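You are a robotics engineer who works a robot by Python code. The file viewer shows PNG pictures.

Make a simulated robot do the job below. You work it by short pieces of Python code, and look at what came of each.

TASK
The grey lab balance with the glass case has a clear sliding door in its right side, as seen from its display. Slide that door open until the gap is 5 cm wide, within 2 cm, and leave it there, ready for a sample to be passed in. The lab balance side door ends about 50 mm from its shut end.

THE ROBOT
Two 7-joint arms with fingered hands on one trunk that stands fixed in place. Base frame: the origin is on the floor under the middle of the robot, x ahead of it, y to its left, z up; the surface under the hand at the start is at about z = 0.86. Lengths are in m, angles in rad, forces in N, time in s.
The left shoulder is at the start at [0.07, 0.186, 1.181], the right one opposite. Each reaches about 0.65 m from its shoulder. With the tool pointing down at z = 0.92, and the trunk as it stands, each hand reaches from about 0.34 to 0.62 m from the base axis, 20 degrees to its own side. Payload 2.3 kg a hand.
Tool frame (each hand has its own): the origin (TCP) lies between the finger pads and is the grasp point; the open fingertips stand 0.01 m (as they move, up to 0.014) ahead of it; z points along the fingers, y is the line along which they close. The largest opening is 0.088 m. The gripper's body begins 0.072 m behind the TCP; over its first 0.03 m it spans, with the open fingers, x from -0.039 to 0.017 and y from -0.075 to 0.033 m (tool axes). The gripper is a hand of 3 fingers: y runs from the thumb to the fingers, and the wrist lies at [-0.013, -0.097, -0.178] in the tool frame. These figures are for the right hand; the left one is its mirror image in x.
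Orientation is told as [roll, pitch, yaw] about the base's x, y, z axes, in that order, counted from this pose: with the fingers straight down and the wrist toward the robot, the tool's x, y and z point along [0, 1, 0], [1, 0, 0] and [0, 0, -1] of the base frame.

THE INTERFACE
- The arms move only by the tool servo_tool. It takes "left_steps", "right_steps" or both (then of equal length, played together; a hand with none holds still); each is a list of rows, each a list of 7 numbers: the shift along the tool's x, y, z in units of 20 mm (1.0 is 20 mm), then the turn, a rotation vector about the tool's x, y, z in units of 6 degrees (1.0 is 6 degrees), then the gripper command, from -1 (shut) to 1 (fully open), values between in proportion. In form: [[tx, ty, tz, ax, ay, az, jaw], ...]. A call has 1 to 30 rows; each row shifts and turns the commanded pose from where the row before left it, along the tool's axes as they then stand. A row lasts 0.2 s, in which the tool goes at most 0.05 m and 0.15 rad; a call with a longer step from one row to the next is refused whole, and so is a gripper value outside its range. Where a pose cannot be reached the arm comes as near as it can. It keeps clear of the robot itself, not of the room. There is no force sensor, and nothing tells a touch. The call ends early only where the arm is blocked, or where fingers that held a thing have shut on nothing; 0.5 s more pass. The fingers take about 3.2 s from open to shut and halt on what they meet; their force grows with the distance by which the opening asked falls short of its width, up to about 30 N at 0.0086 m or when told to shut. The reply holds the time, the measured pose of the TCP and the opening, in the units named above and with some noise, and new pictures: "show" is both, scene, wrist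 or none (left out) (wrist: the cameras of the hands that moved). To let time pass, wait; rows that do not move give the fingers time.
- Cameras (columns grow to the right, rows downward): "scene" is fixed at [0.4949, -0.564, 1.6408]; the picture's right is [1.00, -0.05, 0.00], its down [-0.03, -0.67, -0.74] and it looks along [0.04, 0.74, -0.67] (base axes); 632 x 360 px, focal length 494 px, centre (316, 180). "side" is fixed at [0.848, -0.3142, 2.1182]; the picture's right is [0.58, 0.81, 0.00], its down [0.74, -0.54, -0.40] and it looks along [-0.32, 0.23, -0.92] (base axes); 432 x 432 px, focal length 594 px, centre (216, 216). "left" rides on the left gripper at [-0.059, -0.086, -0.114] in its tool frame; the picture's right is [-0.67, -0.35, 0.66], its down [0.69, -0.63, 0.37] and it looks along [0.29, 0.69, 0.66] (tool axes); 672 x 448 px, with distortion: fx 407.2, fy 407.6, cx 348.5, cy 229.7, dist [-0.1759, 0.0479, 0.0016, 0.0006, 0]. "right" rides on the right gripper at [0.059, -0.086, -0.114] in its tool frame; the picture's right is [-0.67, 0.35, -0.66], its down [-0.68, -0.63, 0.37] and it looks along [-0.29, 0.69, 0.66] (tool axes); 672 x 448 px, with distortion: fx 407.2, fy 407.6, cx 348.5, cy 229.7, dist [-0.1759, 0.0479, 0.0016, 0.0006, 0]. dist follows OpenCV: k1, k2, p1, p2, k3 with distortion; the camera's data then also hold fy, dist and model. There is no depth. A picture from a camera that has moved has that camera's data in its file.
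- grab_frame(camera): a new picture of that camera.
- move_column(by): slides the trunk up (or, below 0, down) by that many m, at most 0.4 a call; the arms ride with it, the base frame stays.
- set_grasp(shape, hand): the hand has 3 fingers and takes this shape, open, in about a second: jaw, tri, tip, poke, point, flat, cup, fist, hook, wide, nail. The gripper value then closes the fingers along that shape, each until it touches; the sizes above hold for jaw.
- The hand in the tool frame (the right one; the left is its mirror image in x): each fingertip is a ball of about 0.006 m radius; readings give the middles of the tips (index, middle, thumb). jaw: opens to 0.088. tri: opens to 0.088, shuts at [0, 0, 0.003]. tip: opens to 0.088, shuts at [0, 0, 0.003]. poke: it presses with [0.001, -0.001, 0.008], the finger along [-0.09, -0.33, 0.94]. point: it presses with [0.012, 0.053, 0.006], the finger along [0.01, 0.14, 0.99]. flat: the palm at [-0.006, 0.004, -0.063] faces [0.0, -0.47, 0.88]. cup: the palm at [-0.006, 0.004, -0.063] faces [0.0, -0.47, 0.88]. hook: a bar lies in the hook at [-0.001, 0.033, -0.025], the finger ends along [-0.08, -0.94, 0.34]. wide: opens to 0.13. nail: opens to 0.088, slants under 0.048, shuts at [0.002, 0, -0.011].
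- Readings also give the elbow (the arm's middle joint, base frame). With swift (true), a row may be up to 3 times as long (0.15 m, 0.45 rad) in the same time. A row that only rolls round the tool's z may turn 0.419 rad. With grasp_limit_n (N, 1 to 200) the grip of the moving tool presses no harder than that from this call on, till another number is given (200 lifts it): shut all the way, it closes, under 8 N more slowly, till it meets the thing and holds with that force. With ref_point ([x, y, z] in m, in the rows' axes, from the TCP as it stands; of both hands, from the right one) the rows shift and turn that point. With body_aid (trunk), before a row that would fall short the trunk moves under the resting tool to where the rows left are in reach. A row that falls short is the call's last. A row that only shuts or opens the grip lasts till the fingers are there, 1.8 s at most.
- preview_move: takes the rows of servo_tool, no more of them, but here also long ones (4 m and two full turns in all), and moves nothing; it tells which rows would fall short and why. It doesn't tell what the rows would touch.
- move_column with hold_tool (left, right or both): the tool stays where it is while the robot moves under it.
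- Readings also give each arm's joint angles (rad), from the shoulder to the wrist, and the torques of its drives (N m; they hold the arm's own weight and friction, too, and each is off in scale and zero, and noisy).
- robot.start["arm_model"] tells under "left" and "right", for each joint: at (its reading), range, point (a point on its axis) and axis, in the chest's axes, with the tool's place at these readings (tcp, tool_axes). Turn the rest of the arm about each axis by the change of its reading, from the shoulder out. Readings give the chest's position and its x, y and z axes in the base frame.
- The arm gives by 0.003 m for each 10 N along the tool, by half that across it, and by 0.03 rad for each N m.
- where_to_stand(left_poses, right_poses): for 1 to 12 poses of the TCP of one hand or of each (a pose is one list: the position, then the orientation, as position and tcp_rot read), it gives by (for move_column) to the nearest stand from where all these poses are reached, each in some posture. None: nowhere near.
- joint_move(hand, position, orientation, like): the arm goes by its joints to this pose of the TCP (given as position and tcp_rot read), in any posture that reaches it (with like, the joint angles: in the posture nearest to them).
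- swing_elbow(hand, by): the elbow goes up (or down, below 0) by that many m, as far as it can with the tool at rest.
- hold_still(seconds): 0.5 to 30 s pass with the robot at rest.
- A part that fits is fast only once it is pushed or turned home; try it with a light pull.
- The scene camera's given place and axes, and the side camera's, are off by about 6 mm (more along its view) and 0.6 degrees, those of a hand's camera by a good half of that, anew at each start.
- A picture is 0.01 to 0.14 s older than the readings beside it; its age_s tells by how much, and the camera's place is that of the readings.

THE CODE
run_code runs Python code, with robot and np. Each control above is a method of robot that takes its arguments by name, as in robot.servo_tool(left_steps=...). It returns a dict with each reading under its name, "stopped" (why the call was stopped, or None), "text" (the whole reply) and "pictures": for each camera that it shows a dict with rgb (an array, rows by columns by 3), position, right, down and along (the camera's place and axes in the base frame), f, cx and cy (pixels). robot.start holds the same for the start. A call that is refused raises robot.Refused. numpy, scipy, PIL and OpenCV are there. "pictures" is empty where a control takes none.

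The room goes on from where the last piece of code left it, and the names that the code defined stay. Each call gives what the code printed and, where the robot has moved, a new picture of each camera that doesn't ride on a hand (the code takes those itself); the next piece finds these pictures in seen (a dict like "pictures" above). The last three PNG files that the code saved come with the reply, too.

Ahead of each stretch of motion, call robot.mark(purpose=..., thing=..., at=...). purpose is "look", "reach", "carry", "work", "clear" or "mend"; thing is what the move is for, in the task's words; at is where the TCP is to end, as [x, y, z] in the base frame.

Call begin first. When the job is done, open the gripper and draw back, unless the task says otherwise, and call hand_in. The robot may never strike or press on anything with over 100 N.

Request:
begin()

```text
The code runs in /workdir/runs/start0.
time: 0.0
left_position: [0.442, 0.113, 1.2211]
left_tcp_rot: [-0.001, -0.001, 0.0]
left_width: 0.0874
left_shape: jaw
left_fingertips: [[-0.0047, 0.0489, 0.0017], [0.0089, 0.0507, 0.0025], [0.0007, -0.0505, 0.0012]]
left_joint angles: [2.613, 0.473, 1.025, 1.517, 1.958, 1.253, -2.257]
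left_joint torques: [4.3, -0.3, 1.95, -1.58, -0.2, -0.31, 0.01]
left_elbow: [0.1888, 0.2745, 1.3616]
right_position: [0.3795, -0.2515, 1.2266]
right_tcp_rot: [0.003, 0.003, 0.0]
right_width: 0.0874
right_shape: jaw
right_fingertips: [[0.0049, 0.0493, 0.0024], [-0.0082, 0.0506, 0.0035], [-0.0001, -0.0499, 0.0006]]
right_joint angles: [2.974, 0.953, 0.775, 1.768, -1.189, -1.365, 0.606]
right_joint torques: [3.52, -2.58, 1.5, -1.63, -0.12, 0.21, 0.03]
right_elbow: [0.1109, -0.3632, 1.3205]
trunk travel left (down, up): [-0.739, 0.101]
chest position: [0.004, -0.0015, 1.1821]
chest axes: [[1.0, -0.0002, -0.0039], [0.0002, 1.0, 0.0011], [0.0039, -0.0011, 1.0]]
at 0 s; pictures: scene, side
```

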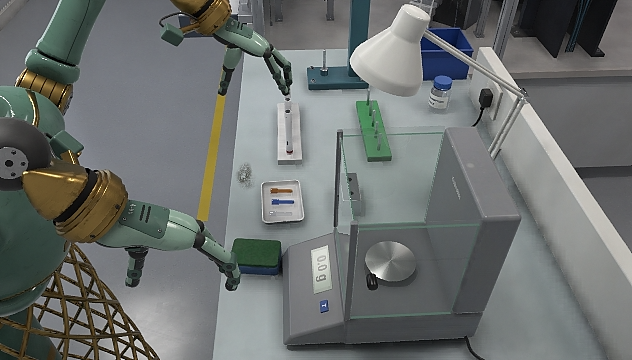

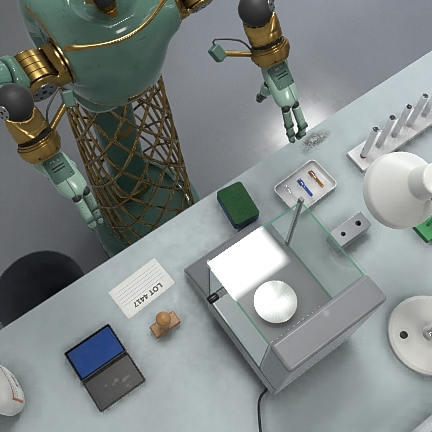

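```python
from PIL import Image
import cv2
print(robot.start.keys())
P=robot.start['pictures']
for k,v in P.items():
    print(k,{a:(b if a!='rgb' else b.shape) for a,b in v.items()})
def save(rgb,name,box=None,s=3):
    im=Image.fromarray(rgb)
    if box: im=im.crop(box)
    im=im.resize((im.width*s,im.height*s),Image.LANCZOS)
    im.save(name)
save(P['scene']['rgb'],'a.png',(260,100,540,360),4)
save(P['side']['rgb'],'b.png',(170,180,400,410),5)
r=robot.grab_frame(camera='right')
print(r['text'])
save(r['pictures']['right']['rgb'],'c.png',None,2)
print(robot.start['arm_model'])
```

```text
dict_keys(['stopped', 'text', 'time', 'left_position', 'left_tcp_rot', 'left_width', 'left_shape', 'left_fingertips', 'left_joint angles', 'left_joint torques', 'left_elbow', 'right_position', 'right_tcp_rot', 'right_width', 'right_shape', 'right_fingertips', 'right_joint angles', 'right_joint torques', 'right_elbow', 'trunk travel left (down, up)', 'chest position', 'chest axes', 'pictures', 'arm_model'])
scene {'position': array([ 0.4949, -0.564 ,  1.6408]), 'right': array([ 0.9989, -0.0473,  0.    ]), 'down': array([-0.0318, -0.6719, -0.7399]), 'along': array([ 0.035 ,  0.7391, -0.6727]), 'f': 494.5, 'cx': 316.0, 'cy': 180.0, 'age_s': 0.08, 'rgb': (360, 632, 3)}
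right {'position': array([ 0.2945, -0.1923,  1.3391]), 'right': array([ 0.3481, -0.6722,  0.6535]), 'down': array([-0.6318, -0.6832, -0.3662]), 'along': array([ 0.6925, -0.2854, -0.6625]), 'f': 407.2, 'cx': 348.5, 'cy': 229.7, 'fy': 407.6, 'dist': array([-0.1759,  0.0479,  0.0016,  0.0006,  0.    ]), 'model': 'radial', 'age_s': 0.038, 'rgb': (448, 672, 3)}
left {'position': array([0.3548, 0.0564, 1.3356]), 'right': array([-0.3479, -0.6692, -0.6567]), 'down': array([-0.6301,  0.6855, -0.3648]), 'along': array([ 0.6942,  0.2868, -0.6601]), 'f': 407.2, 'cx': 348.5, 'cy': 229.7, 'fy': 407.6, 'dist': array([-0.1759,  0.0479,  0.0016,  0.0006,  0.    ]), 'model': 'radial', 'age_s': 0.025, 'rgb': (448, 672, 3)}
side {'position': array([ 0.848 , -0.3142,  2.1182]), 'right': array([0.5842, 0.8116, 0.    ]), 'down': array([ 0.7443, -0.5357, -0.3988]), 'along': array([-0.3237,  0.233 , -0.917 ]), 'f': 593.5, 'cx': 216.0, 'cy': 216.0, 'age_s': 0.051, 'rgb': (432, 432, 3)}
taken
{'left': {'at': [2.61258, 0.47264, 1.02416, 1.51599, 1.95791, 1.25297, -2.25723], 'range': [[-1.15192, 2.96706], [-0.40143, 2.56563], [-2.56563, 2.56563], [0.03491, 2.51327], [-2.86234, 2.86234], [-2.00713, 2.00713], [-3.00197, 3.00197]], 'point': [[0.0654, 0.1336, -0.0002], [0.0654, 0.1873, -0.0002], [0.096, 0.2186, 0.0526], [0.1824, 0.2741, 0.1777], [0.237, 0.2359, 0.2033], [0.333, 0.1305, 0.2204], [0.3664, 0.1304, 0.1767]], 'axis': [[0.0, -1.0, 0.0011], [-0.8653, 0.0006, 0.5013], [-0.4464, -0.4561, -0.7699], [0.6205, 0.4622, -0.6335], [-0.6683, 0.7344, -0.1188], [0.6142, 0.6348, 0.4688], [-0.6076, 0.0013, 0.7943]], 'slides': [False, False, False, False, False, False, False], 'tcp': [0.4311, 0.1175, 0.0433], 'tool_axes': [[-0.0003, 1.0, -0.0018], [1.0, 0.0003, 0.0072], [0.0072, -0.0018, -1.0]]}, 'right': {'at':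 [2.97404, 0.95365, 0.7744, 1.76749, -1.18927, -1.36467, 0.60545], 'range': [[-1.15192, 2.96706], [-0.40143, 2.56563], [-2.56563, 2.56563], [0.03491, 2.51327], [-2.86234, 2.86234], [-2.00713, 2.00713], [-3.00197, 3.00197]], 'point': [[0.0654, -0.1309, 0.0001], [0.0654, -0.1846, 0.0002], [0.0719, -0.2405, 0.0394], [0.1053, -0.3617, 0.1413], [0.1627, -0.3407, 0.1782], [0.2725, -0.2607, 0.225], [0.3058, -0.2608, 0.1813]], 'axis': [[0.0, -1.0, 0.0011], [0.9867, -0.0002, -0.1628], [0.0942, -0.8149, 0.5719], [-0.5951, 0.4144, 0.6886], [0.7644, 0.5566, 0.3255], [0.452, -0.8226, 0.3451], [0.6066, -0.0002, -0.795]], 'slides': [False, False, False, False, False, False, False], 'tcp': [0.3704, -0.2481, 0.0477], 'tool_axes': [[0.0006, 1.0, 0.0002], [1.0, -0.0006, 0.006], [0.006, 0.0002, -1.0]]}}
at 0 s; pictures: a.png, b.png, c.png
```

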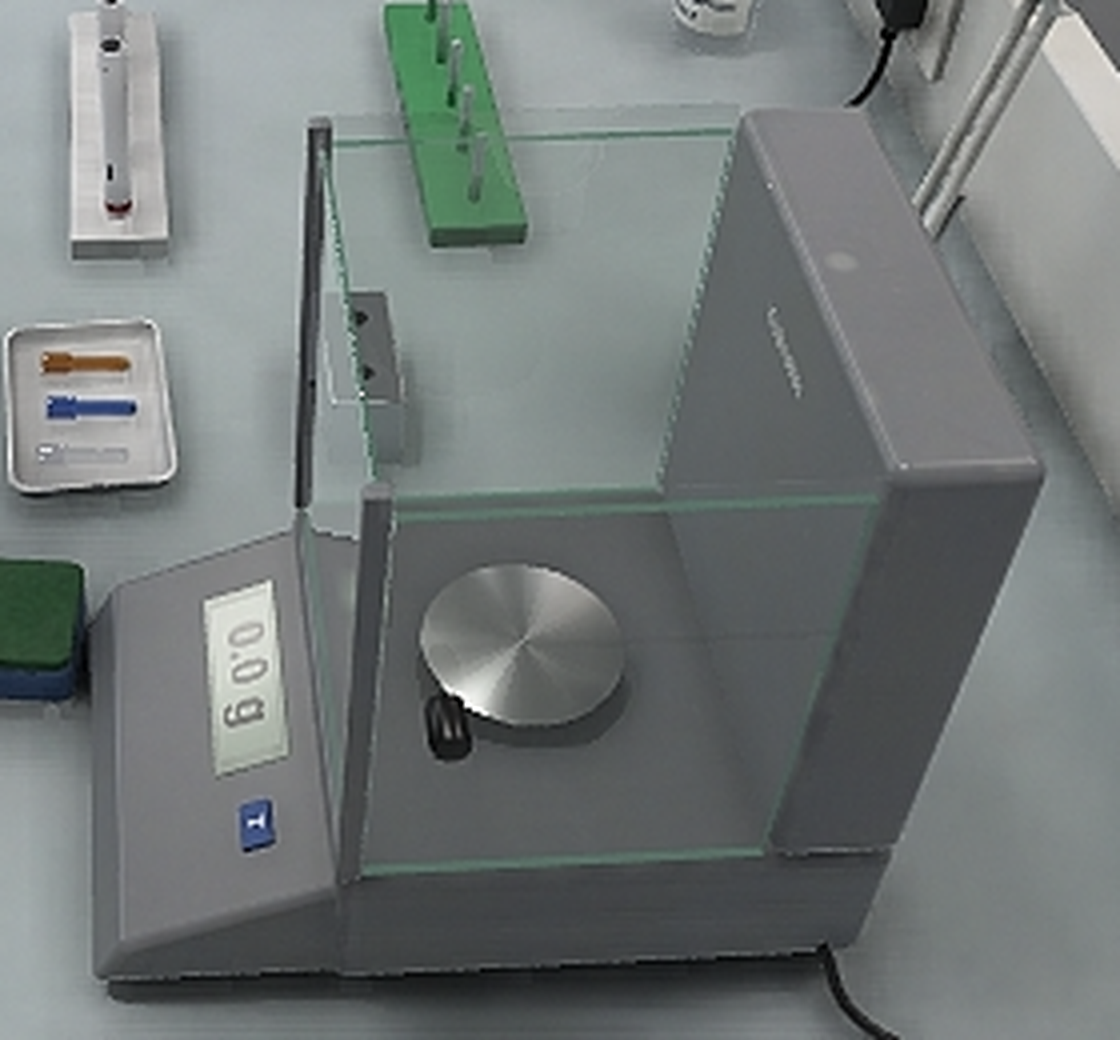

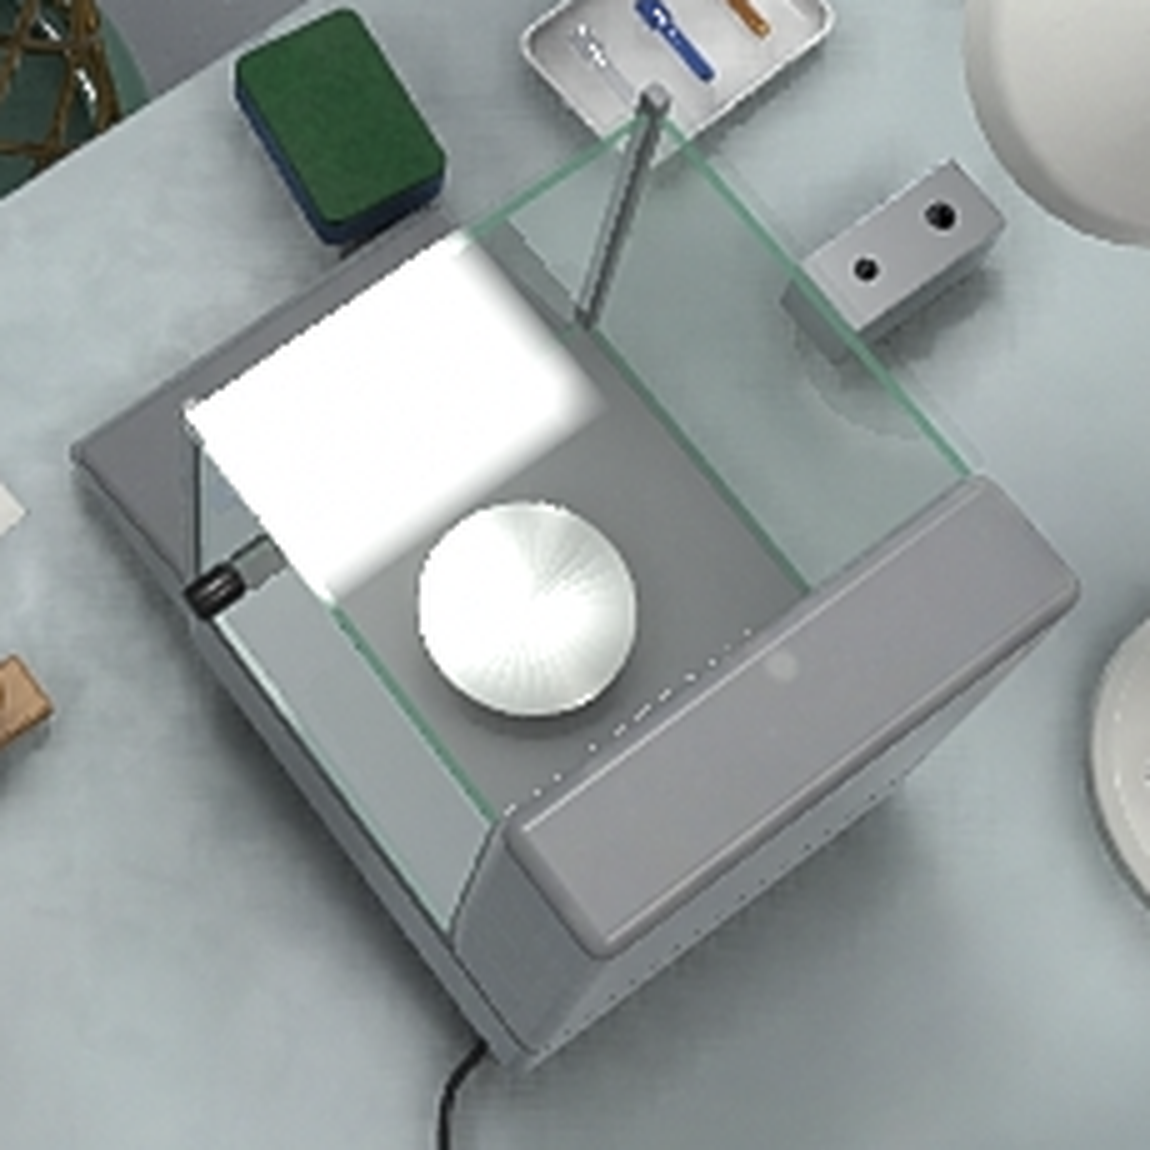

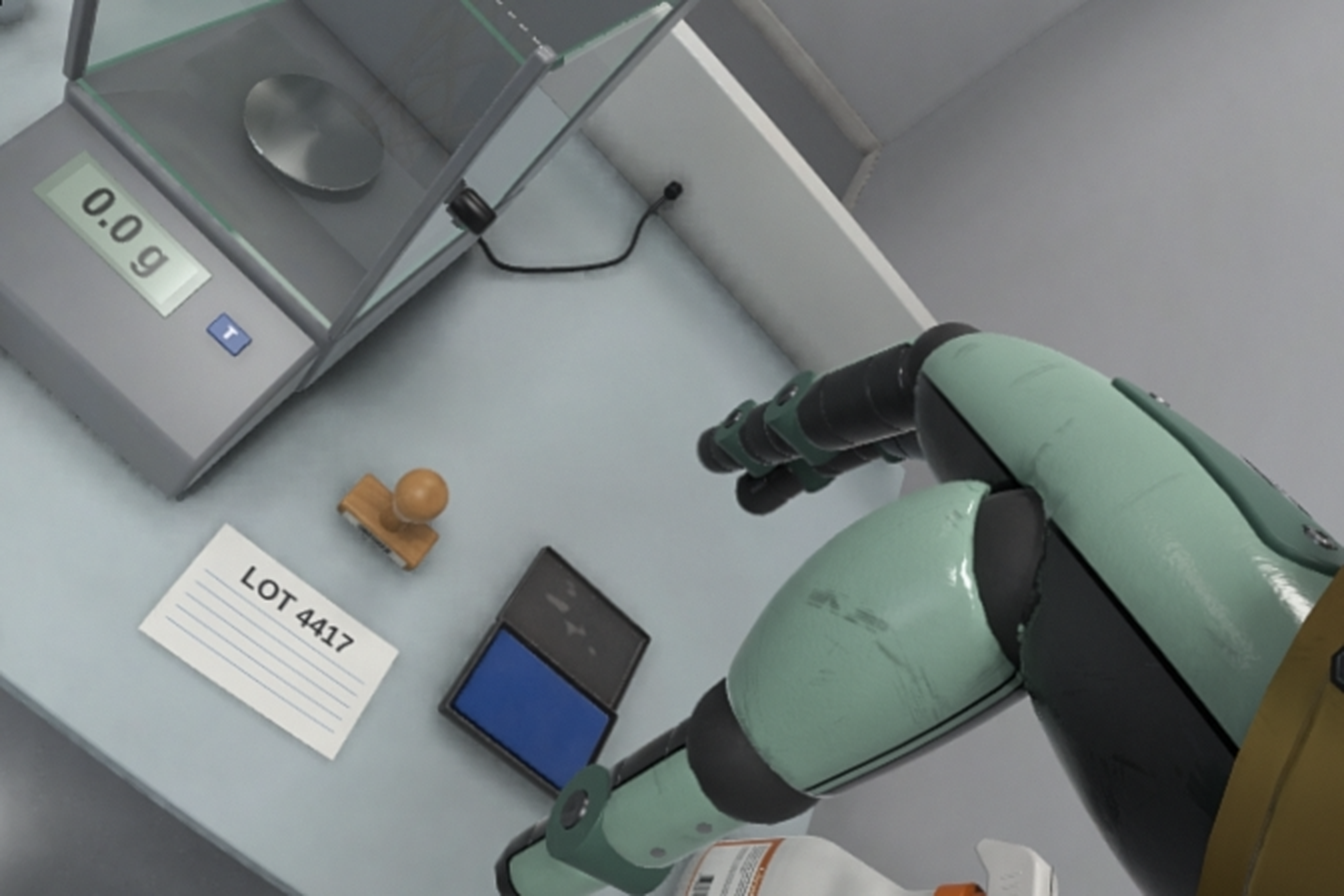

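```python
P['right']=r['pictures']['right']
def ray(c,uv):
    if 'dist' in c:
        K=np.array([[c['f'],0,c['cx']],[0,c['fy'],c['cy']],[0,0,1]])
        x,y=cv2.undistortPointsIter(np.array([[uv]],float),K,np.array(c['dist']),None,None,(3,100,1e-9))[0,0]
    else:
        x,y=(uv[0]-c['cx'])/c['f'],(uv[1]-c['cy'])/c['f']
    d=c['along']+x*c['right']+y*c['down']
    return c['position'],d/np.linalg.norm(d)
def proj(c,p):
    q=np.array(p,float)-c['position']
    v=np.array([q@c['right'],q@c['down'],q@c['along']])
    if 'dist' in c:
        K=np.array([[c['f'],0,c['cx']],[0,c['fy'],c['cy']],[0,0,1]])
        return cv2.projectPoints(v[None],np.zeros(3),np.zeros(3),K,np.array(c['dist']))[0][0,0]
    return np.array([c['cx']+c['f']*v[0]/v[2],c['cy']+c['f']*v[1]/v[2]])
def tri(obs):
    A=np.zeros((3,3));b=np.zeros(3)
    for c,uv in obs:
        o,d=ray(c,uv);M=np.eye(3)-np.outer(d,d);A+=M;b+=M@o
    p=np.linalg.solve(A,b)
    return p.round(4),[(proj(c,p)-np.array(uv)).round(1) for c,uv in obs]
def onz(c,uv,z):
    o,d=ray(c,uv);return (o+d*(z-o[2])/d[2]).round(4)
S=lambda x,y:(P['scene'],(260+x/4,100+y/4))
D=lambda x,y:(P['side'],(170+x/5,180+y/5))
R_=lambda x,y:(P['right'],(x/2,y/2))
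print('knob',tri([S(448,727),D(215,591),R_(471,210)]))
print('post R top',tri([S(376,489),D(192,408),R_(545,53)]))
print('post L top',tri([S(319,121),D(654,95)]))
print('post L bot',tri([S(301,510),D(585,322),R_(73,78)]))
print('post R bot',tri([S(348,882),R_(333,337)]))
print('pan',tri([S(522,643),D(527,608),R_(314,131)]))
print('rear top R back',tri([S(1040,465),D(603,955)]))
print('rear top R front',tri([S(892,470),D(503,820)]))
print('rear top L front',tri([S(742,112),D(980,474)]))
print('rear top L back',tri([S(860,108),D(1080,590)]))
print('front R corner',tri([S(98,975),D(73,468),R_(177,497)]))
print('stamp top',tri([(P['side'],(163,319)),R_(421,495)]))
print('card',tri([(P['side'],(154,258)),R_(226,523)]),tri([(P['side'],(130,318)),R_(333,759)]))
save(P['scene']['rgb'],'a.png',(350,260,395,305),20)
save(P['side']['rgb'],'b.png',(195,275,240,320),20)
save(P['right']['rgb'],'c.png',(205,75,265,135),15)
```

```text
knob (array([ 0.5996, -0.1439,  1.0556]), [array([3.2, 1.2]), array([-0.7, -2.1]), array([-1.1, -0.1])])
post R top (array([ 0.5689, -0.1313,  1.1675]), [array([3.3, 1.8]), array([-1. , -2.2]), array([-1.5, -1.6])])
post L top (array([0.5676, 0.0724, 1.164 ]), [array([2.7, 1.7]), array([-0.5, -2.9])])
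post L bot (array([0.5687, 0.0688, 0.9407]), [array([3.7, 0. ]), array([-1.4, -1.8]), array([-2.7,  0.9])])
post R bot (array([ 0.565 , -0.1347,  0.947 ]), [array([ 0.3, -0.5]), array([-0. ,  0.8])])
pan (array([ 0.6554, -0.0303,  0.9569]), [array([3.1, 1.1]), array([-0.8, -2.2]), array([-1.3, -0.1])])
rear top R back (array([ 0.7914, -0.1275,  1.1622]), [array([4. , 2.5]), array([ 0.3, -3.8])])
rear top R front (array([ 0.7401, -0.1281,  1.1639]), [array([3.3, 2.1]), array([ 0.2, -3.1])])
rear top L front (array([0.7409, 0.075 , 1.1602]), [array([3. , 1.8]), array([-0.2, -3.3])])
rear top L back (array([0.7903, 0.0759, 1.1596]), [array([3.3, 2. ]), array([-0.2, -3.7])])
front R corner (array([ 0.47  , -0.1305,  0.8662]), [array([4.8, 2.5]), array([-1. , -3.6]), array([-1.4, -0.3])])
stamp top (array([ 0.5477, -0.2315,  0.9175]), [array([ 0.2, -0.1]), array([0.2, 0.4])])
card (array([ 0.4413, -0.1731,  0.9599]), [array([ 2.5, -1.5]), array([4.5, 4.9])]) (array([ 0.4502, -0.2984,  0.7473]), [array([-7.8,  1.4]), array([ -6.8, -11.4])])
at 0 s; pictures: a.png, b.png, c.png
```

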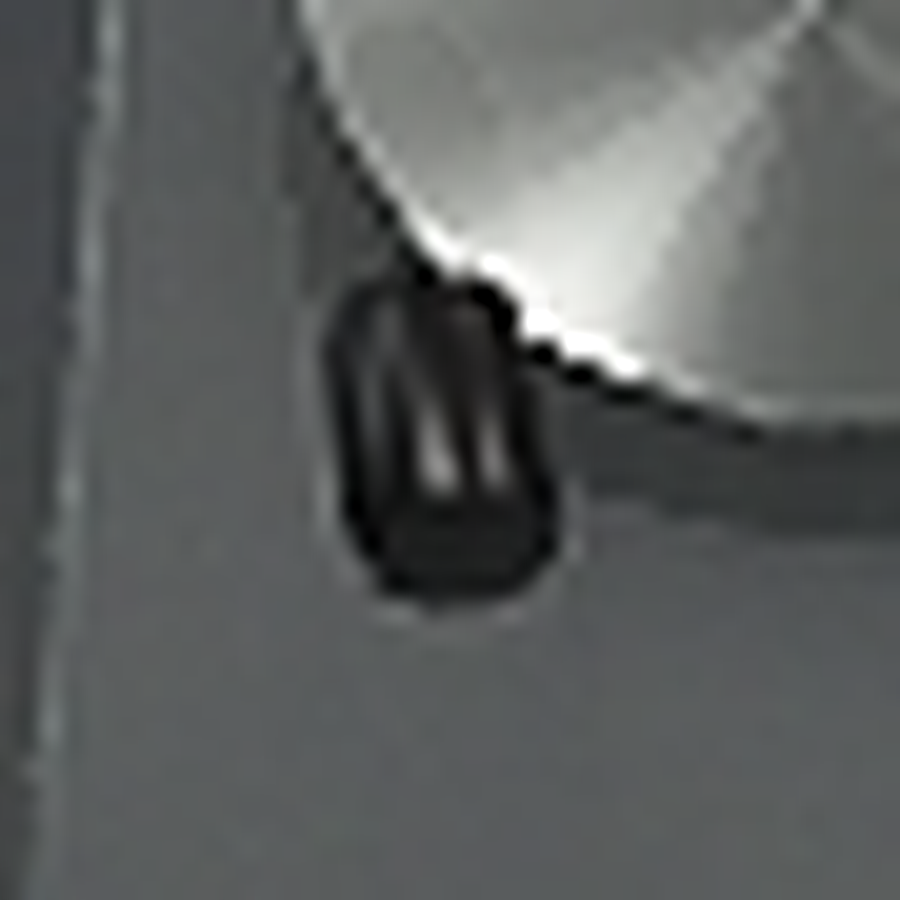

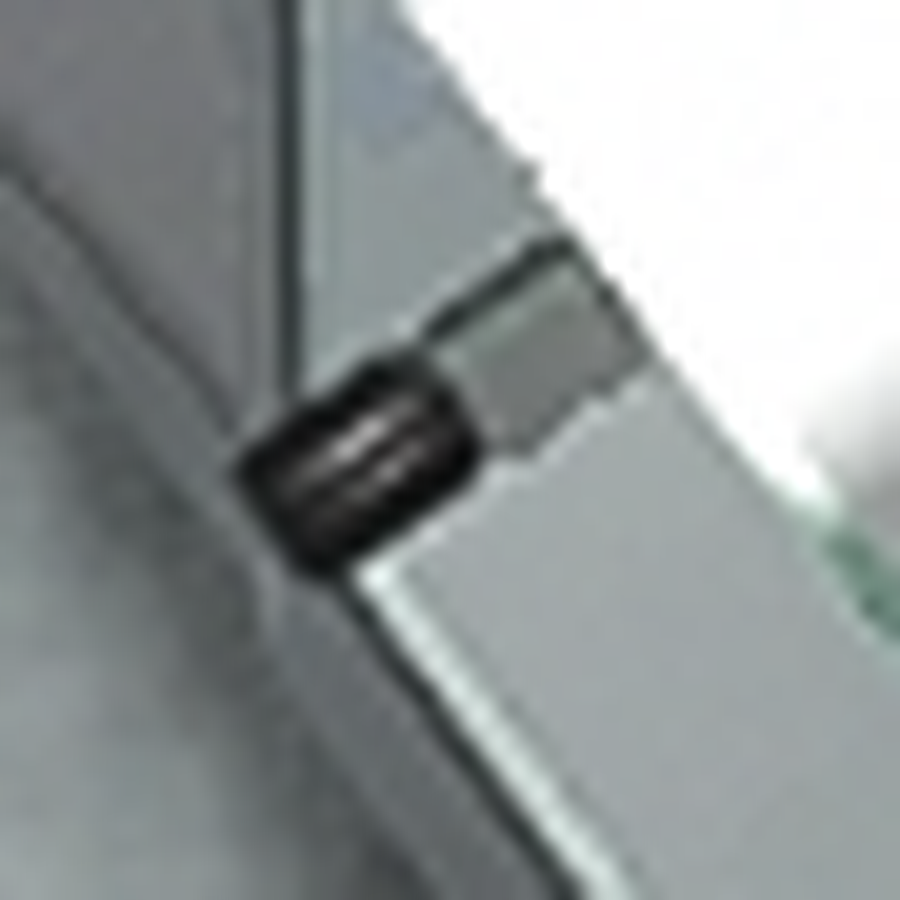

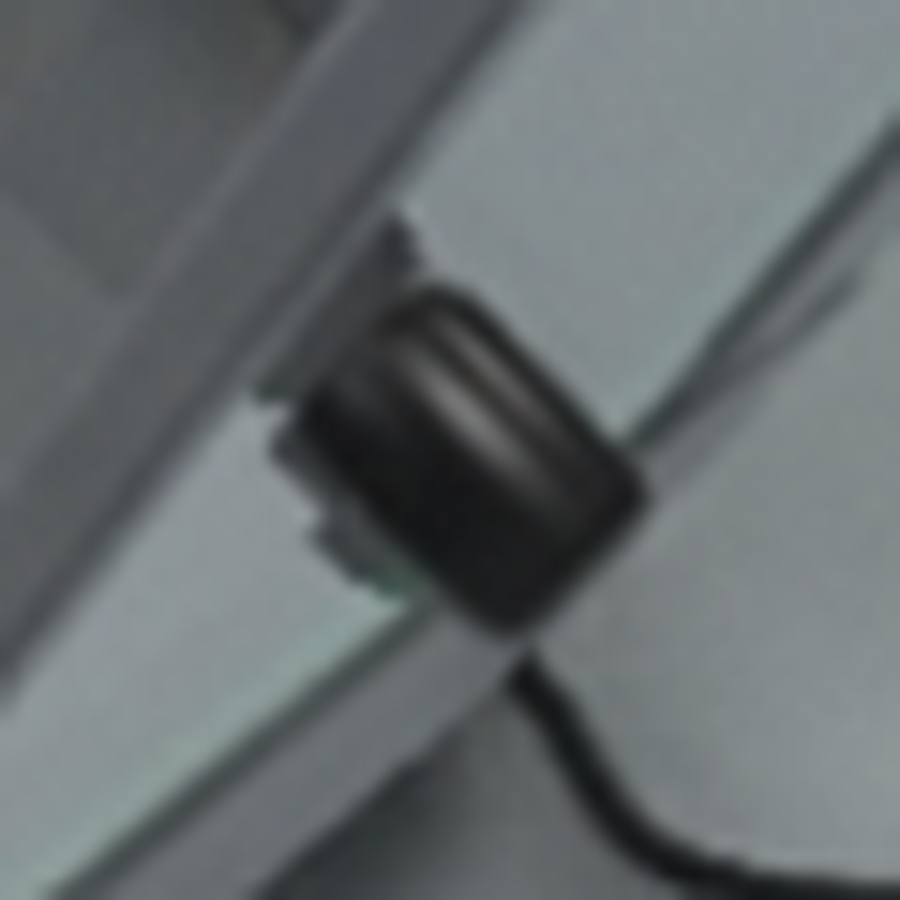

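```python
from scipy.spatial.transform import Rotation as Rot, Slerp
from scipy.optimize import least_squares
R0=np.array([[0,1,0],[1,0,0],[0,0,-1]],float).T
def Rof(rpy): return Rot.from_euler('xyz',rpy).as_matrix()@R0
def rpyof(R): return Rot.from_matrix(R@R0.T).as_euler('xyz')
def Rbc(b,c):
    b,c=np.radians([b,c])
    y=np.array([np.cos(b),0,np.sin(b)]);z=np.cos(c)*np.array([0,1,0])+np.sin(c)*np.array([np.sin(b),0,-np.cos(b)])
    return np.array([np.cross(y,z),y,z]).T
def rows_from(poses,p,R,jaws):
    out=[]
    for (q,Q),j in zip(poses,jaws):
        t=R.T@(q-p)/0.02; a=Rot.from_matrix(R.T@Q).as_rotvec()/np.radians(6)
        out.append([*map(float,t),*map(float,a),float(j)]);p,R=q,Q
    return out
def line(p,R,q,Q,n,ease=True):
    sl=Slerp([0,1],Rot.from_matrix([R,Q]));o=[]
    for i in range(1,n+1):
        s=i/n
        if ease: s=0.5*s+0.5*(3*s*s-2*s**3)
        o.append((p+(q-p)*s,sl(min(s,1)).as_matrix()))
    return o
p0=np.array(robot.start['right_position']);Rs=Rof(robot.start['right_tcp_rot'])
K=np.array([0.5996,-0.146,1.0556])
for b,c in [(50,45),(45,50),(45,55),(50,55),(45,60),(55,60),(40,60),(45,65)]:
    Q=Rbc(b,c)
    pre=K-0.06*Q[:,2]
    poses=line(p0,Rs,pre,Q,14)+line(pre,Q,K,Q,4)+line(K,Q,K+[0.058,0,0],Q,6)
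    pv=robot.preview_move(right_steps=rows_from(poses,p0,Rs,[0]*len(poses)))
    w=K+[0.055,0,0]+Q@np.array([-0.013,-0.097,-0.178])
    print(b,c,np.linalg.norm(w-[0.07,-0.186,1.181]).round(3),pv['text'])
save(P['left']['rgb'],'a.png',None,2)
save(P['scene']['rgb'],'b.png',(100,180,280,320),6)
save(P['side']['rgb'],'c.png',None,3)
```

```text
50 45 0.46 right hand would fall short: row 22, 23, 24 (row 22: the arm is stretched; short by 0.005 m and 0.0 rad; no clear posture reaches the last pose from here; it does with the tool turned by [-0.332, 0.0, -0.401] rad about the base axes; with body_aid the robot looks for a place from which the rows are in reach)
right fingertips at the last pose, as now bent (base frame): [[0.687, -0.14, 1.095], [0.696, -0.149, 1.089], [0.626, -0.144, 1.017]]
45 50 0.446 right hand would fall short: row 24 (row 24: the arm is stretched; short by 0.006 m and 0.0 rad; the last pose is in reach with the trunk moved by -0.05 m; with body_aid the robot looks for a place from which the rows are in reach)
right fingertips at the last pose, as now bent (base frame): [[0.69, -0.139, 1.092], [0.698, -0.15, 1.085], [0.622, -0.144, 1.02]]
45 55 0.435 every row is in reach
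right fingertips at the last pose, as now bent (base frame): [[0.691, -0.139, 1.091], [0.698, -0.15, 1.086], [0.622, -0.144, 1.02]]
50 55 0.437 every row is in reach
right fingertips at the last pose, as now bent (base frame): [[0.688, -0.139, 1.094], [0.695, -0.15, 1.089], [0.626, -0.144, 1.017]]
45 60 0.426 every row is in reach
right fingertips at the last pose, as now bent (base frame): [[0.691, -0.139, 1.091], [0.697, -0.151, 1.086], [0.622, -0.144, 1.019]]
55 60 0.43 every row is in reach
right fingertips at the last pose, as now bent (base frame): [[0.684, -0.139, 1.096], [0.691, -0.151, 1.093], [0.629, -0.144, 1.014]]
40 60 0.426 every row is in reach
right fingertips at the last pose, as now bent (base frame): [[0.694, -0.139, 1.088], [0.7, -0.151, 1.082], [0.619, -0.144, 1.023]]
45 65 0.417 every row is in reach
right fingertips at the last pose, as now bent (base frame): [[0.691, -0.139, 1.091], [0.697, -0.151, 1.086], [0.622, -0.144, 1.02]]
at 0 s; pictures: scene, side, a.png, b.png, c.png
```

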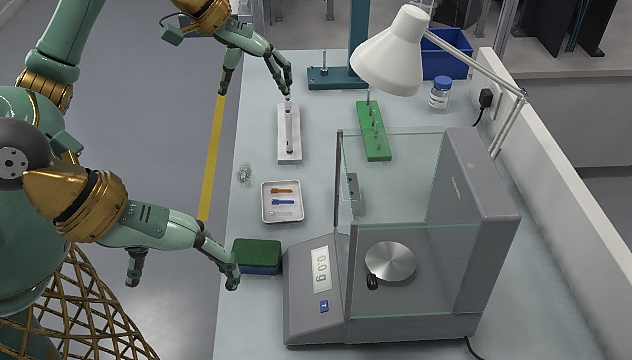

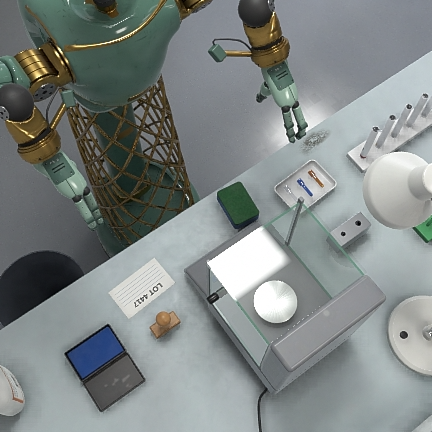

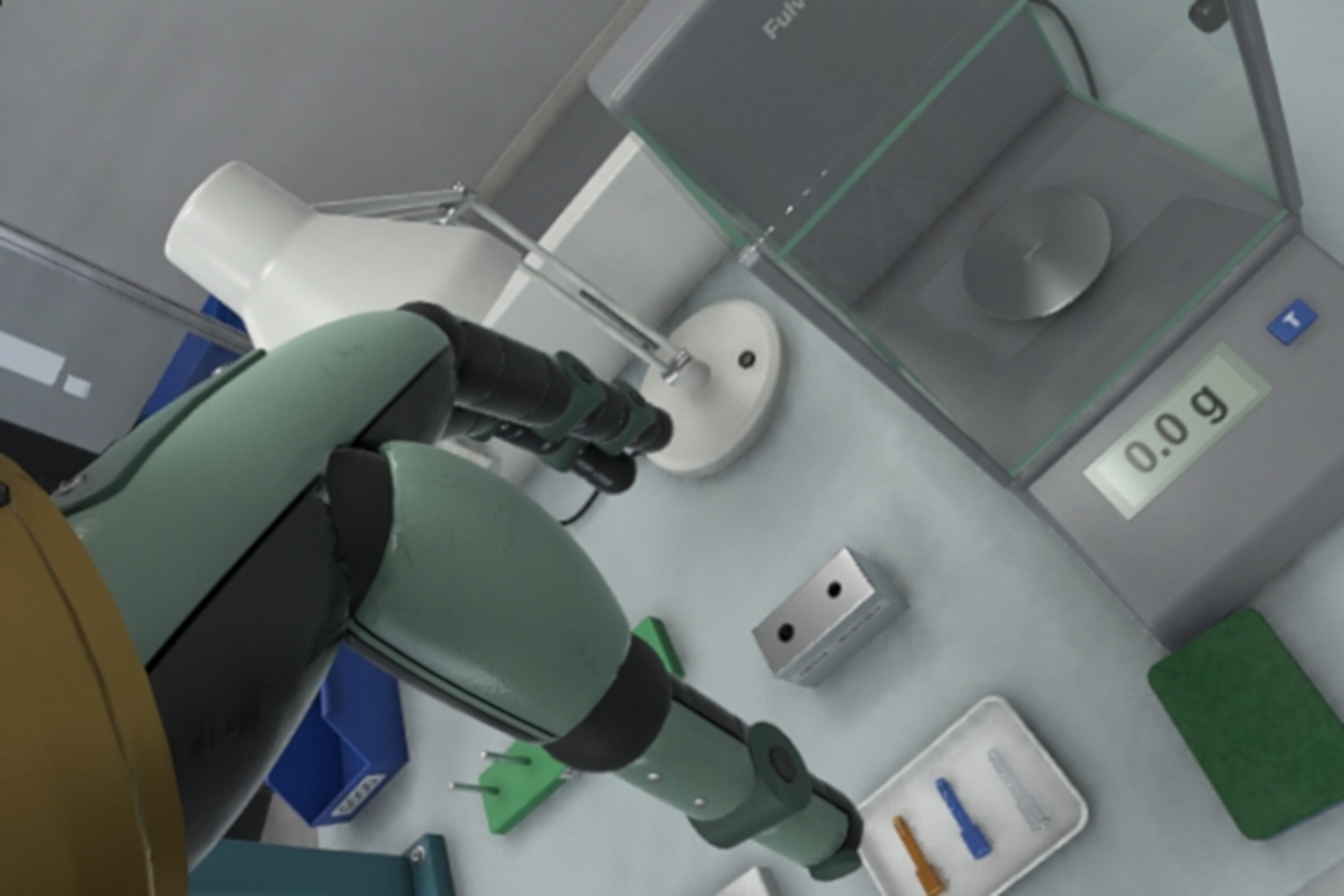

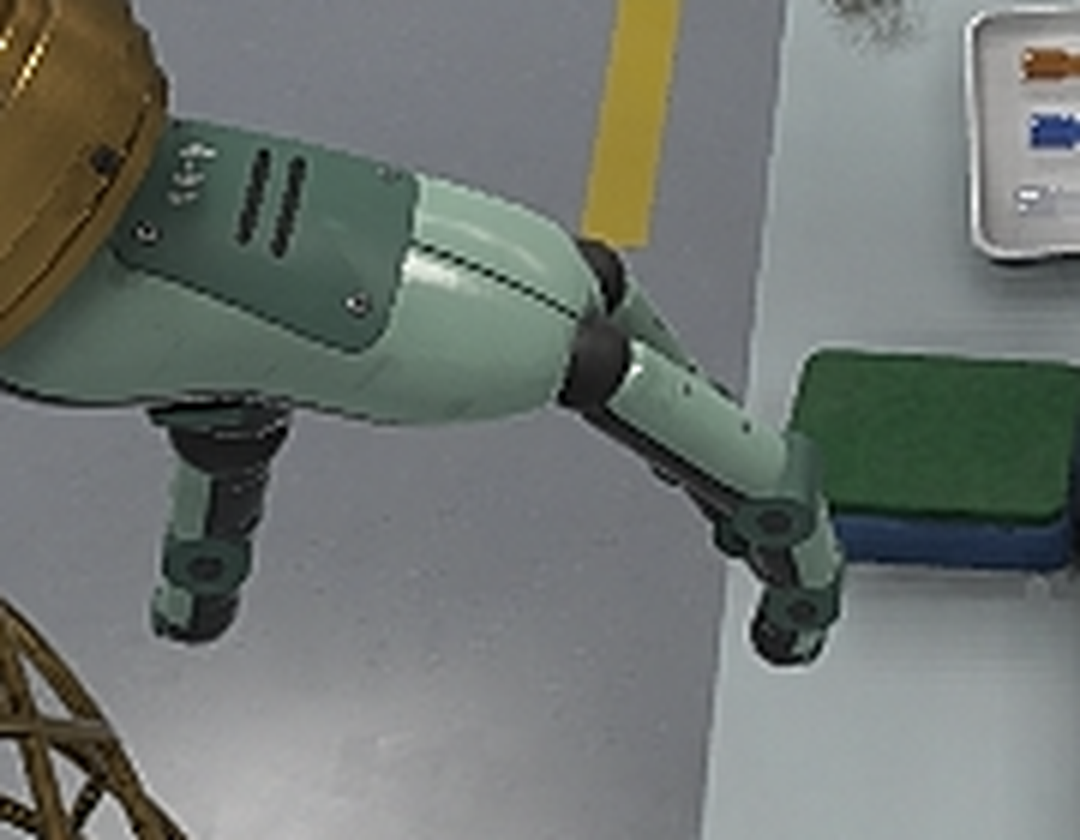

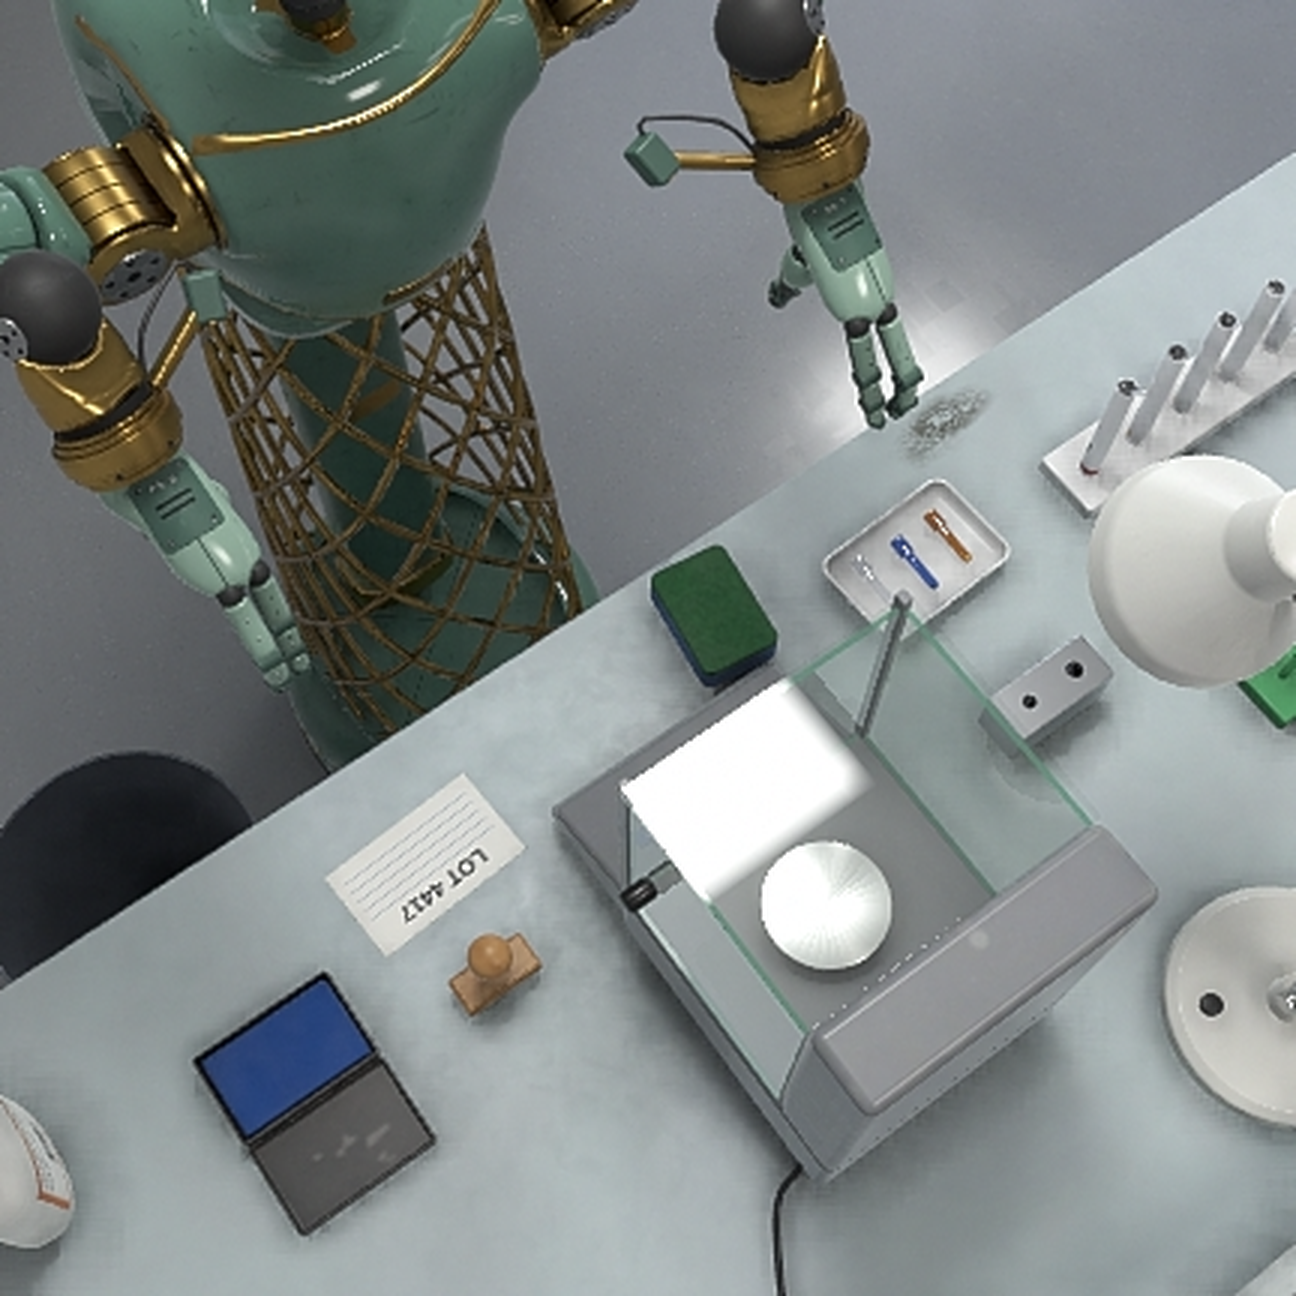

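```python
s4=lambda x,y:('scene',P['scene'],(260+x/4,100+y/4))
s6=lambda x,y:('scene',P['scene'],(100+x/6,180+y/6))
d5=lambda x,y:('side',P['side'],(170+x/5,180+y/5))
d3=lambda x,y:('side',P['side'],(x/3,y/3))
r2=lambda x,y:('right',P['right'],(x/2,y/2))
l2=lambda x,y:('left',P['left'],(x/2,y/2))
obs={
'knob':[('scene',P['scene'],(350+443/20,260+437/20)),('side',P['side'],(195+360/20,275+465/20)),('right',P['right'],(205+472/15,75+458/15)),l2(1208,13)],
'pRt':[s4(376,489),d5(192,408),r2(545,53)],
'pLt':[s4(319,121),d5(654,95),l2(750,255)],
'pLb':[s4(301,510),d5(585,322),r2(73,78),l2(1016,485)],
'pRb':[s4(348,882),r2(333,337),l2(1294,208)],
'pan':[s4(523,641),d5(527,608),r2(314,130),l2(1036,252)],
'T':[s4(257,823),r2(230,333),l2(1292,320)],
'dispTL':[s4(271,579),r2(85,150),l2(1083,472)],
'dispTR':[s4(288,756),r2(212,276),l2(1223,341)],
'dispBL':[s4(203,600),r2(33,190),l2(1129,520)],
'dispBR':[s4(216,777),r2(165,318),l2(1272,388)],
'hole1':[s4(368,372),d5(866,269),l2(834,589)],
'hole2':[s4(360,317),d5(940,215),l2(786,632)],
'lampsw':[d3(1211,1004),l2(746,358)],
'stamp':[d3(488,955),r2(421,495)],
'c1':[d3(525,848),r2(226,523)],
'c2':[d3(464,773),r2(138,628)],
'c3':[d3(326,880),r2(333,759)],
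'c4':[d3(386,955),r2(399,654)],
'rRb':[s4(1040,465),d5(603,955)],'rRf':[s4(892,470),d5(503,820)],'rLf':[s4(742,112),d5(980,474)],'rLb':[s4(860,108),d5(1080,590)],
}
def tips(st,h):
    return np.array(st[h+'_position'])+np.array(st[h+'_fingertips'])@Rof(st[h+'_tcp_rot']).T
tr,tl=tips(robot.start,'right'),tips(robot.start,'left')
fixed=[(tr[0],r2(720,450)),(tr[1],r2(759,492)),(tl[0],l2(651,430)),(tl[1],l2(614,471)),(tr[1],s6(787,630)),(tr[2],s6(197,607))]
def corr(c,x):
    M=np.array([c['right'],c['down'],c['along']]).T
    M2=M@Rot.from_rotvec(x[3:]).as_matrix()
    d=dict(c);d['position']=c['position']+M@x[:3];d['right'],d['down'],d['along']=M2.T
    return d
names=['scene','side','right','left']
def BA():
    keys=list(obs)
    x0=np.concatenate([np.zeros(24)]+[tri([(c,uv) for n,c,uv in obs[k]])[0] for k in keys])
    sig=np.array([[.004,.004,.007,.007,.007,.007]]*2+[[.002,.002,.004,.004,.004,.004]]*2).ravel()
    def f(x):
        X={n:x[6*i:6*i+6] for i,n in enumerate(names)};res=[x[:24]/sig]
        for i,k in enumerate(keys):
            for n,c,uv in obs[k]: res.append((proj(corr(c,X[n]),x[24+3*i:27+3*i])-uv)/0.7)
        for p,(n,c,uv) in fixed: res.append((proj(corr(c,X[n]),p)-uv)/2.0)
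        return np.concatenate(res)
    s=least_squares(f,x0,loss='soft_l1',x_scale=0.003)
    X={n:s.x[6*i:6*i+6] for i,n in enumerate(names)}
    pts={k:s.x[24+3*i:27+3*i] for i,k in enumerate(keys)}
    for n in names: print(n,X[n].round(4))
    for k in keys: print(k,pts[k].round(4),[np.linalg.norm(proj(corr(c,X[n]),pts[k])-uv).round(1) for n,c,uv in obs[k]])
    for p,(n,c,uv) in fixed: print(n,(proj(corr(c,X[n]),p)-uv).round(1))
    return X,pts
X,pts=BA()
```

```text
scene [ 0.0042  0.0026 -0.0021  0.005   0.0077  0.0044]
side [ 0.0009 -0.0019  0.0026 -0.0007 -0.0001 -0.0017]
right [ 0.0016 -0.0036 -0.0011  0.0016  0.0041 -0.0009]
left [ 0.0048 -0.0008 -0.0098  0.0009  0.0028  0.0057]
knob [ 0.6052 -0.1436  1.0583] [np.float64(0.6), np.float64(0.8), np.float64(0.9), np.float64(1.2)]
pRt [ 0.5735 -0.1311  1.1703] [np.float64(0.3), np.float64(0.1), np.float64(0.2)]
pLt [0.5734 0.0678 1.1719] [np.float64(0.3), np.float64(0.2), np.float64(0.1)]
pLb [0.5728 0.0675 0.9452] [np.float64(0.3), np.float64(0.7), np.float64(1.5), np.float64(2.5)]
pRb [ 0.5736 -0.1337  0.946 ] [np.float64(0.5), np.float64(1.2), np.float64(0.4)]
pan [ 0.6591 -0.0323  0.964 ] [np.float64(0.5), np.float64(0.6), np.float64(1.4), np.float64(1.0)]
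T [ 0.5406 -0.092   0.9265] [np.float64(0.2), np.float64(0.2), np.float64(0.2)]
dispTL [0.5563 0.0361 0.9315] [np.float64(0.3), np.float64(0.3), np.float64(0.1)]
dispTR [ 0.5563 -0.0617  0.9307] [np.float64(0.2), np.float64(0.2), np.float64(0.1)]
dispBL [0.5251 0.0362 0.9179] [np.float64(0.6), np.float64(0.6), np.float64(0.4)]
dispBR [ 0.5257 -0.0613  0.9164] [np.float64(0.3), np.float64(0.2), np.float64(0.3)]
hole1 [0.6194 0.1938 0.9141] [np.float64(0.5), np.float64(0.4), np.float64(0.3)]
hole2 [0.6192 0.2369 0.9148] [np.float64(0.6), np.float64(0.5), np.float64(0.3)]
lampsw [0.8587 0.1578 0.892 ] [np.float64(0.1), np.float64(0.1)]
stamp [ 0.5483 -0.23    0.9269] [np.float64(0.3), np.float64(0.2)]
c1 [ 0.4831 -0.1604  0.8675] [np.float64(0.2), np.float64(0.1)]
c2 [ 0.4084 -0.1657  0.8666] [np.float64(0.3), np.float64(0.1)]
c3 [ 0.4185 -0.2913  0.8656] [np.float64(0.0), np.float64(0.0)]
c4 [ 0.4908 -0.2863  0.8678] [np.float64(0.4), np.float64(0.2)]
rRb [ 0.7944 -0.1303  1.1683] [np.float64(0.3), np.float64(0.5)]
rRf [ 0.7437 -0.1309  1.1699] [np.float64(0.1), np.float64(0.2)]
rLf [0.7451 0.0695 1.1688] [np.float64(0.0), np.float64(0.0)]
rLb [0.794  0.0702 1.1683] [np.float64(0.2), np.float64(0.2)]
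right [1. 1.]
right [-0.8 -1.7]
left [-0.2  0.5]
left [ 0.5 -2.3]
scene [-0.2 -0. ]
scene [-0.8 -0.2]
at 0 s; pictures: none, as the robot has not moved
```

```python
Q=Rbc(45,55)
G=np.array([0.604,-0.149,1.057])
pre=G-0.045*Q[:,2]
poses=line(p0,Rs,pre,Q,14)
allp=poses+line(pre,Q,G,Q,4)+line(G,Q,G+[0.052,0,0],Q,6)
pv=robot.preview_move(right_steps=rows_from(allp,p0,Rs,[-0.1]*len(allp)));print(pv['text'])
if 'every row' in pv['text']:
    robot.mark(purpose='reach',thing='knob of the lab balance side door',at=G.tolist())
    r1=robot.servo_tool(right_steps=rows_from(poses,p0,Rs,[-0.1]*14),show='both')
    print(r1['text']);print(pre,rpyof(Q))
    cp,cR=pre,Q
    save(r1['pictures']['right']['rgb'],'a.png',None,2)
    save(r1['pictures']['scene']['rgb'],'b.png',(290,230,410,330),9)
```

```text
every row is in reach
right fingertips at the last pose, as now bent (base frame): [[0.689, -0.142, 1.092], [0.696, -0.153, 1.087], [0.621, -0.147, 1.021]]
time: 4.2
left_position: [0.4415, 0.1128, 1.2213]
left_tcp_rot: [0.001, 0.0, 0.0]
left_width: 0.0874
left_shape: jaw
left_fingertips: [[-0.0047, 0.0489, 0.0017], [0.0089, 0.0507, 0.0025], [0.0007, -0.0505, 0.0012]]
left_joint angles: [2.618, 0.473, 1.026, 1.52, 1.96, 1.257, -2.255]
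left_joint torques: [4.45, -0.13, 1.9, -1.77, -0.2, -0.31, -0.01]
left_elbow: [0.1859, 0.2763, 1.3575]
right_position: [0.5792, -0.1732, 1.0826]
right_tcp_rot: [0.607, -0.785, 0.0]
right_width: 0.0397
right_shape: jaw
right_fingertips: [[0.0057, 0.0264, 0.0036], [-0.009, 0.0245, 0.0028], [0.0005, -0.0268, 0.0018]]
right_joint angles: [1.145, 0.965, 1.916, 1.482, -2.854, -0.005, 1.461]
right_joint torques: [6.9, 0.62, 2.11, 0.62, 0.11, 0.23, 0.03]
right_elbow: [0.2076, -0.3625, 1.13]
right joints allow a turn about the tool's z of: [2.443, -0.873]
trunk travel left (down, up): [-0.739, 0.101]
chest position: [0.0053, -0.0016, 1.1822]
chest axes: [[1.0, 0.0, -0.005], [0.0, 1.0, 0.0011], [0.005, -0.0011, 1.0]]
[ 0.57793474 -0.17481094  1.08306526] [ 6.10865238e-01 -7.85398163e-01  5.55111512e-17]
at 4 s; pictures: scene, side, a.png, b.png
```

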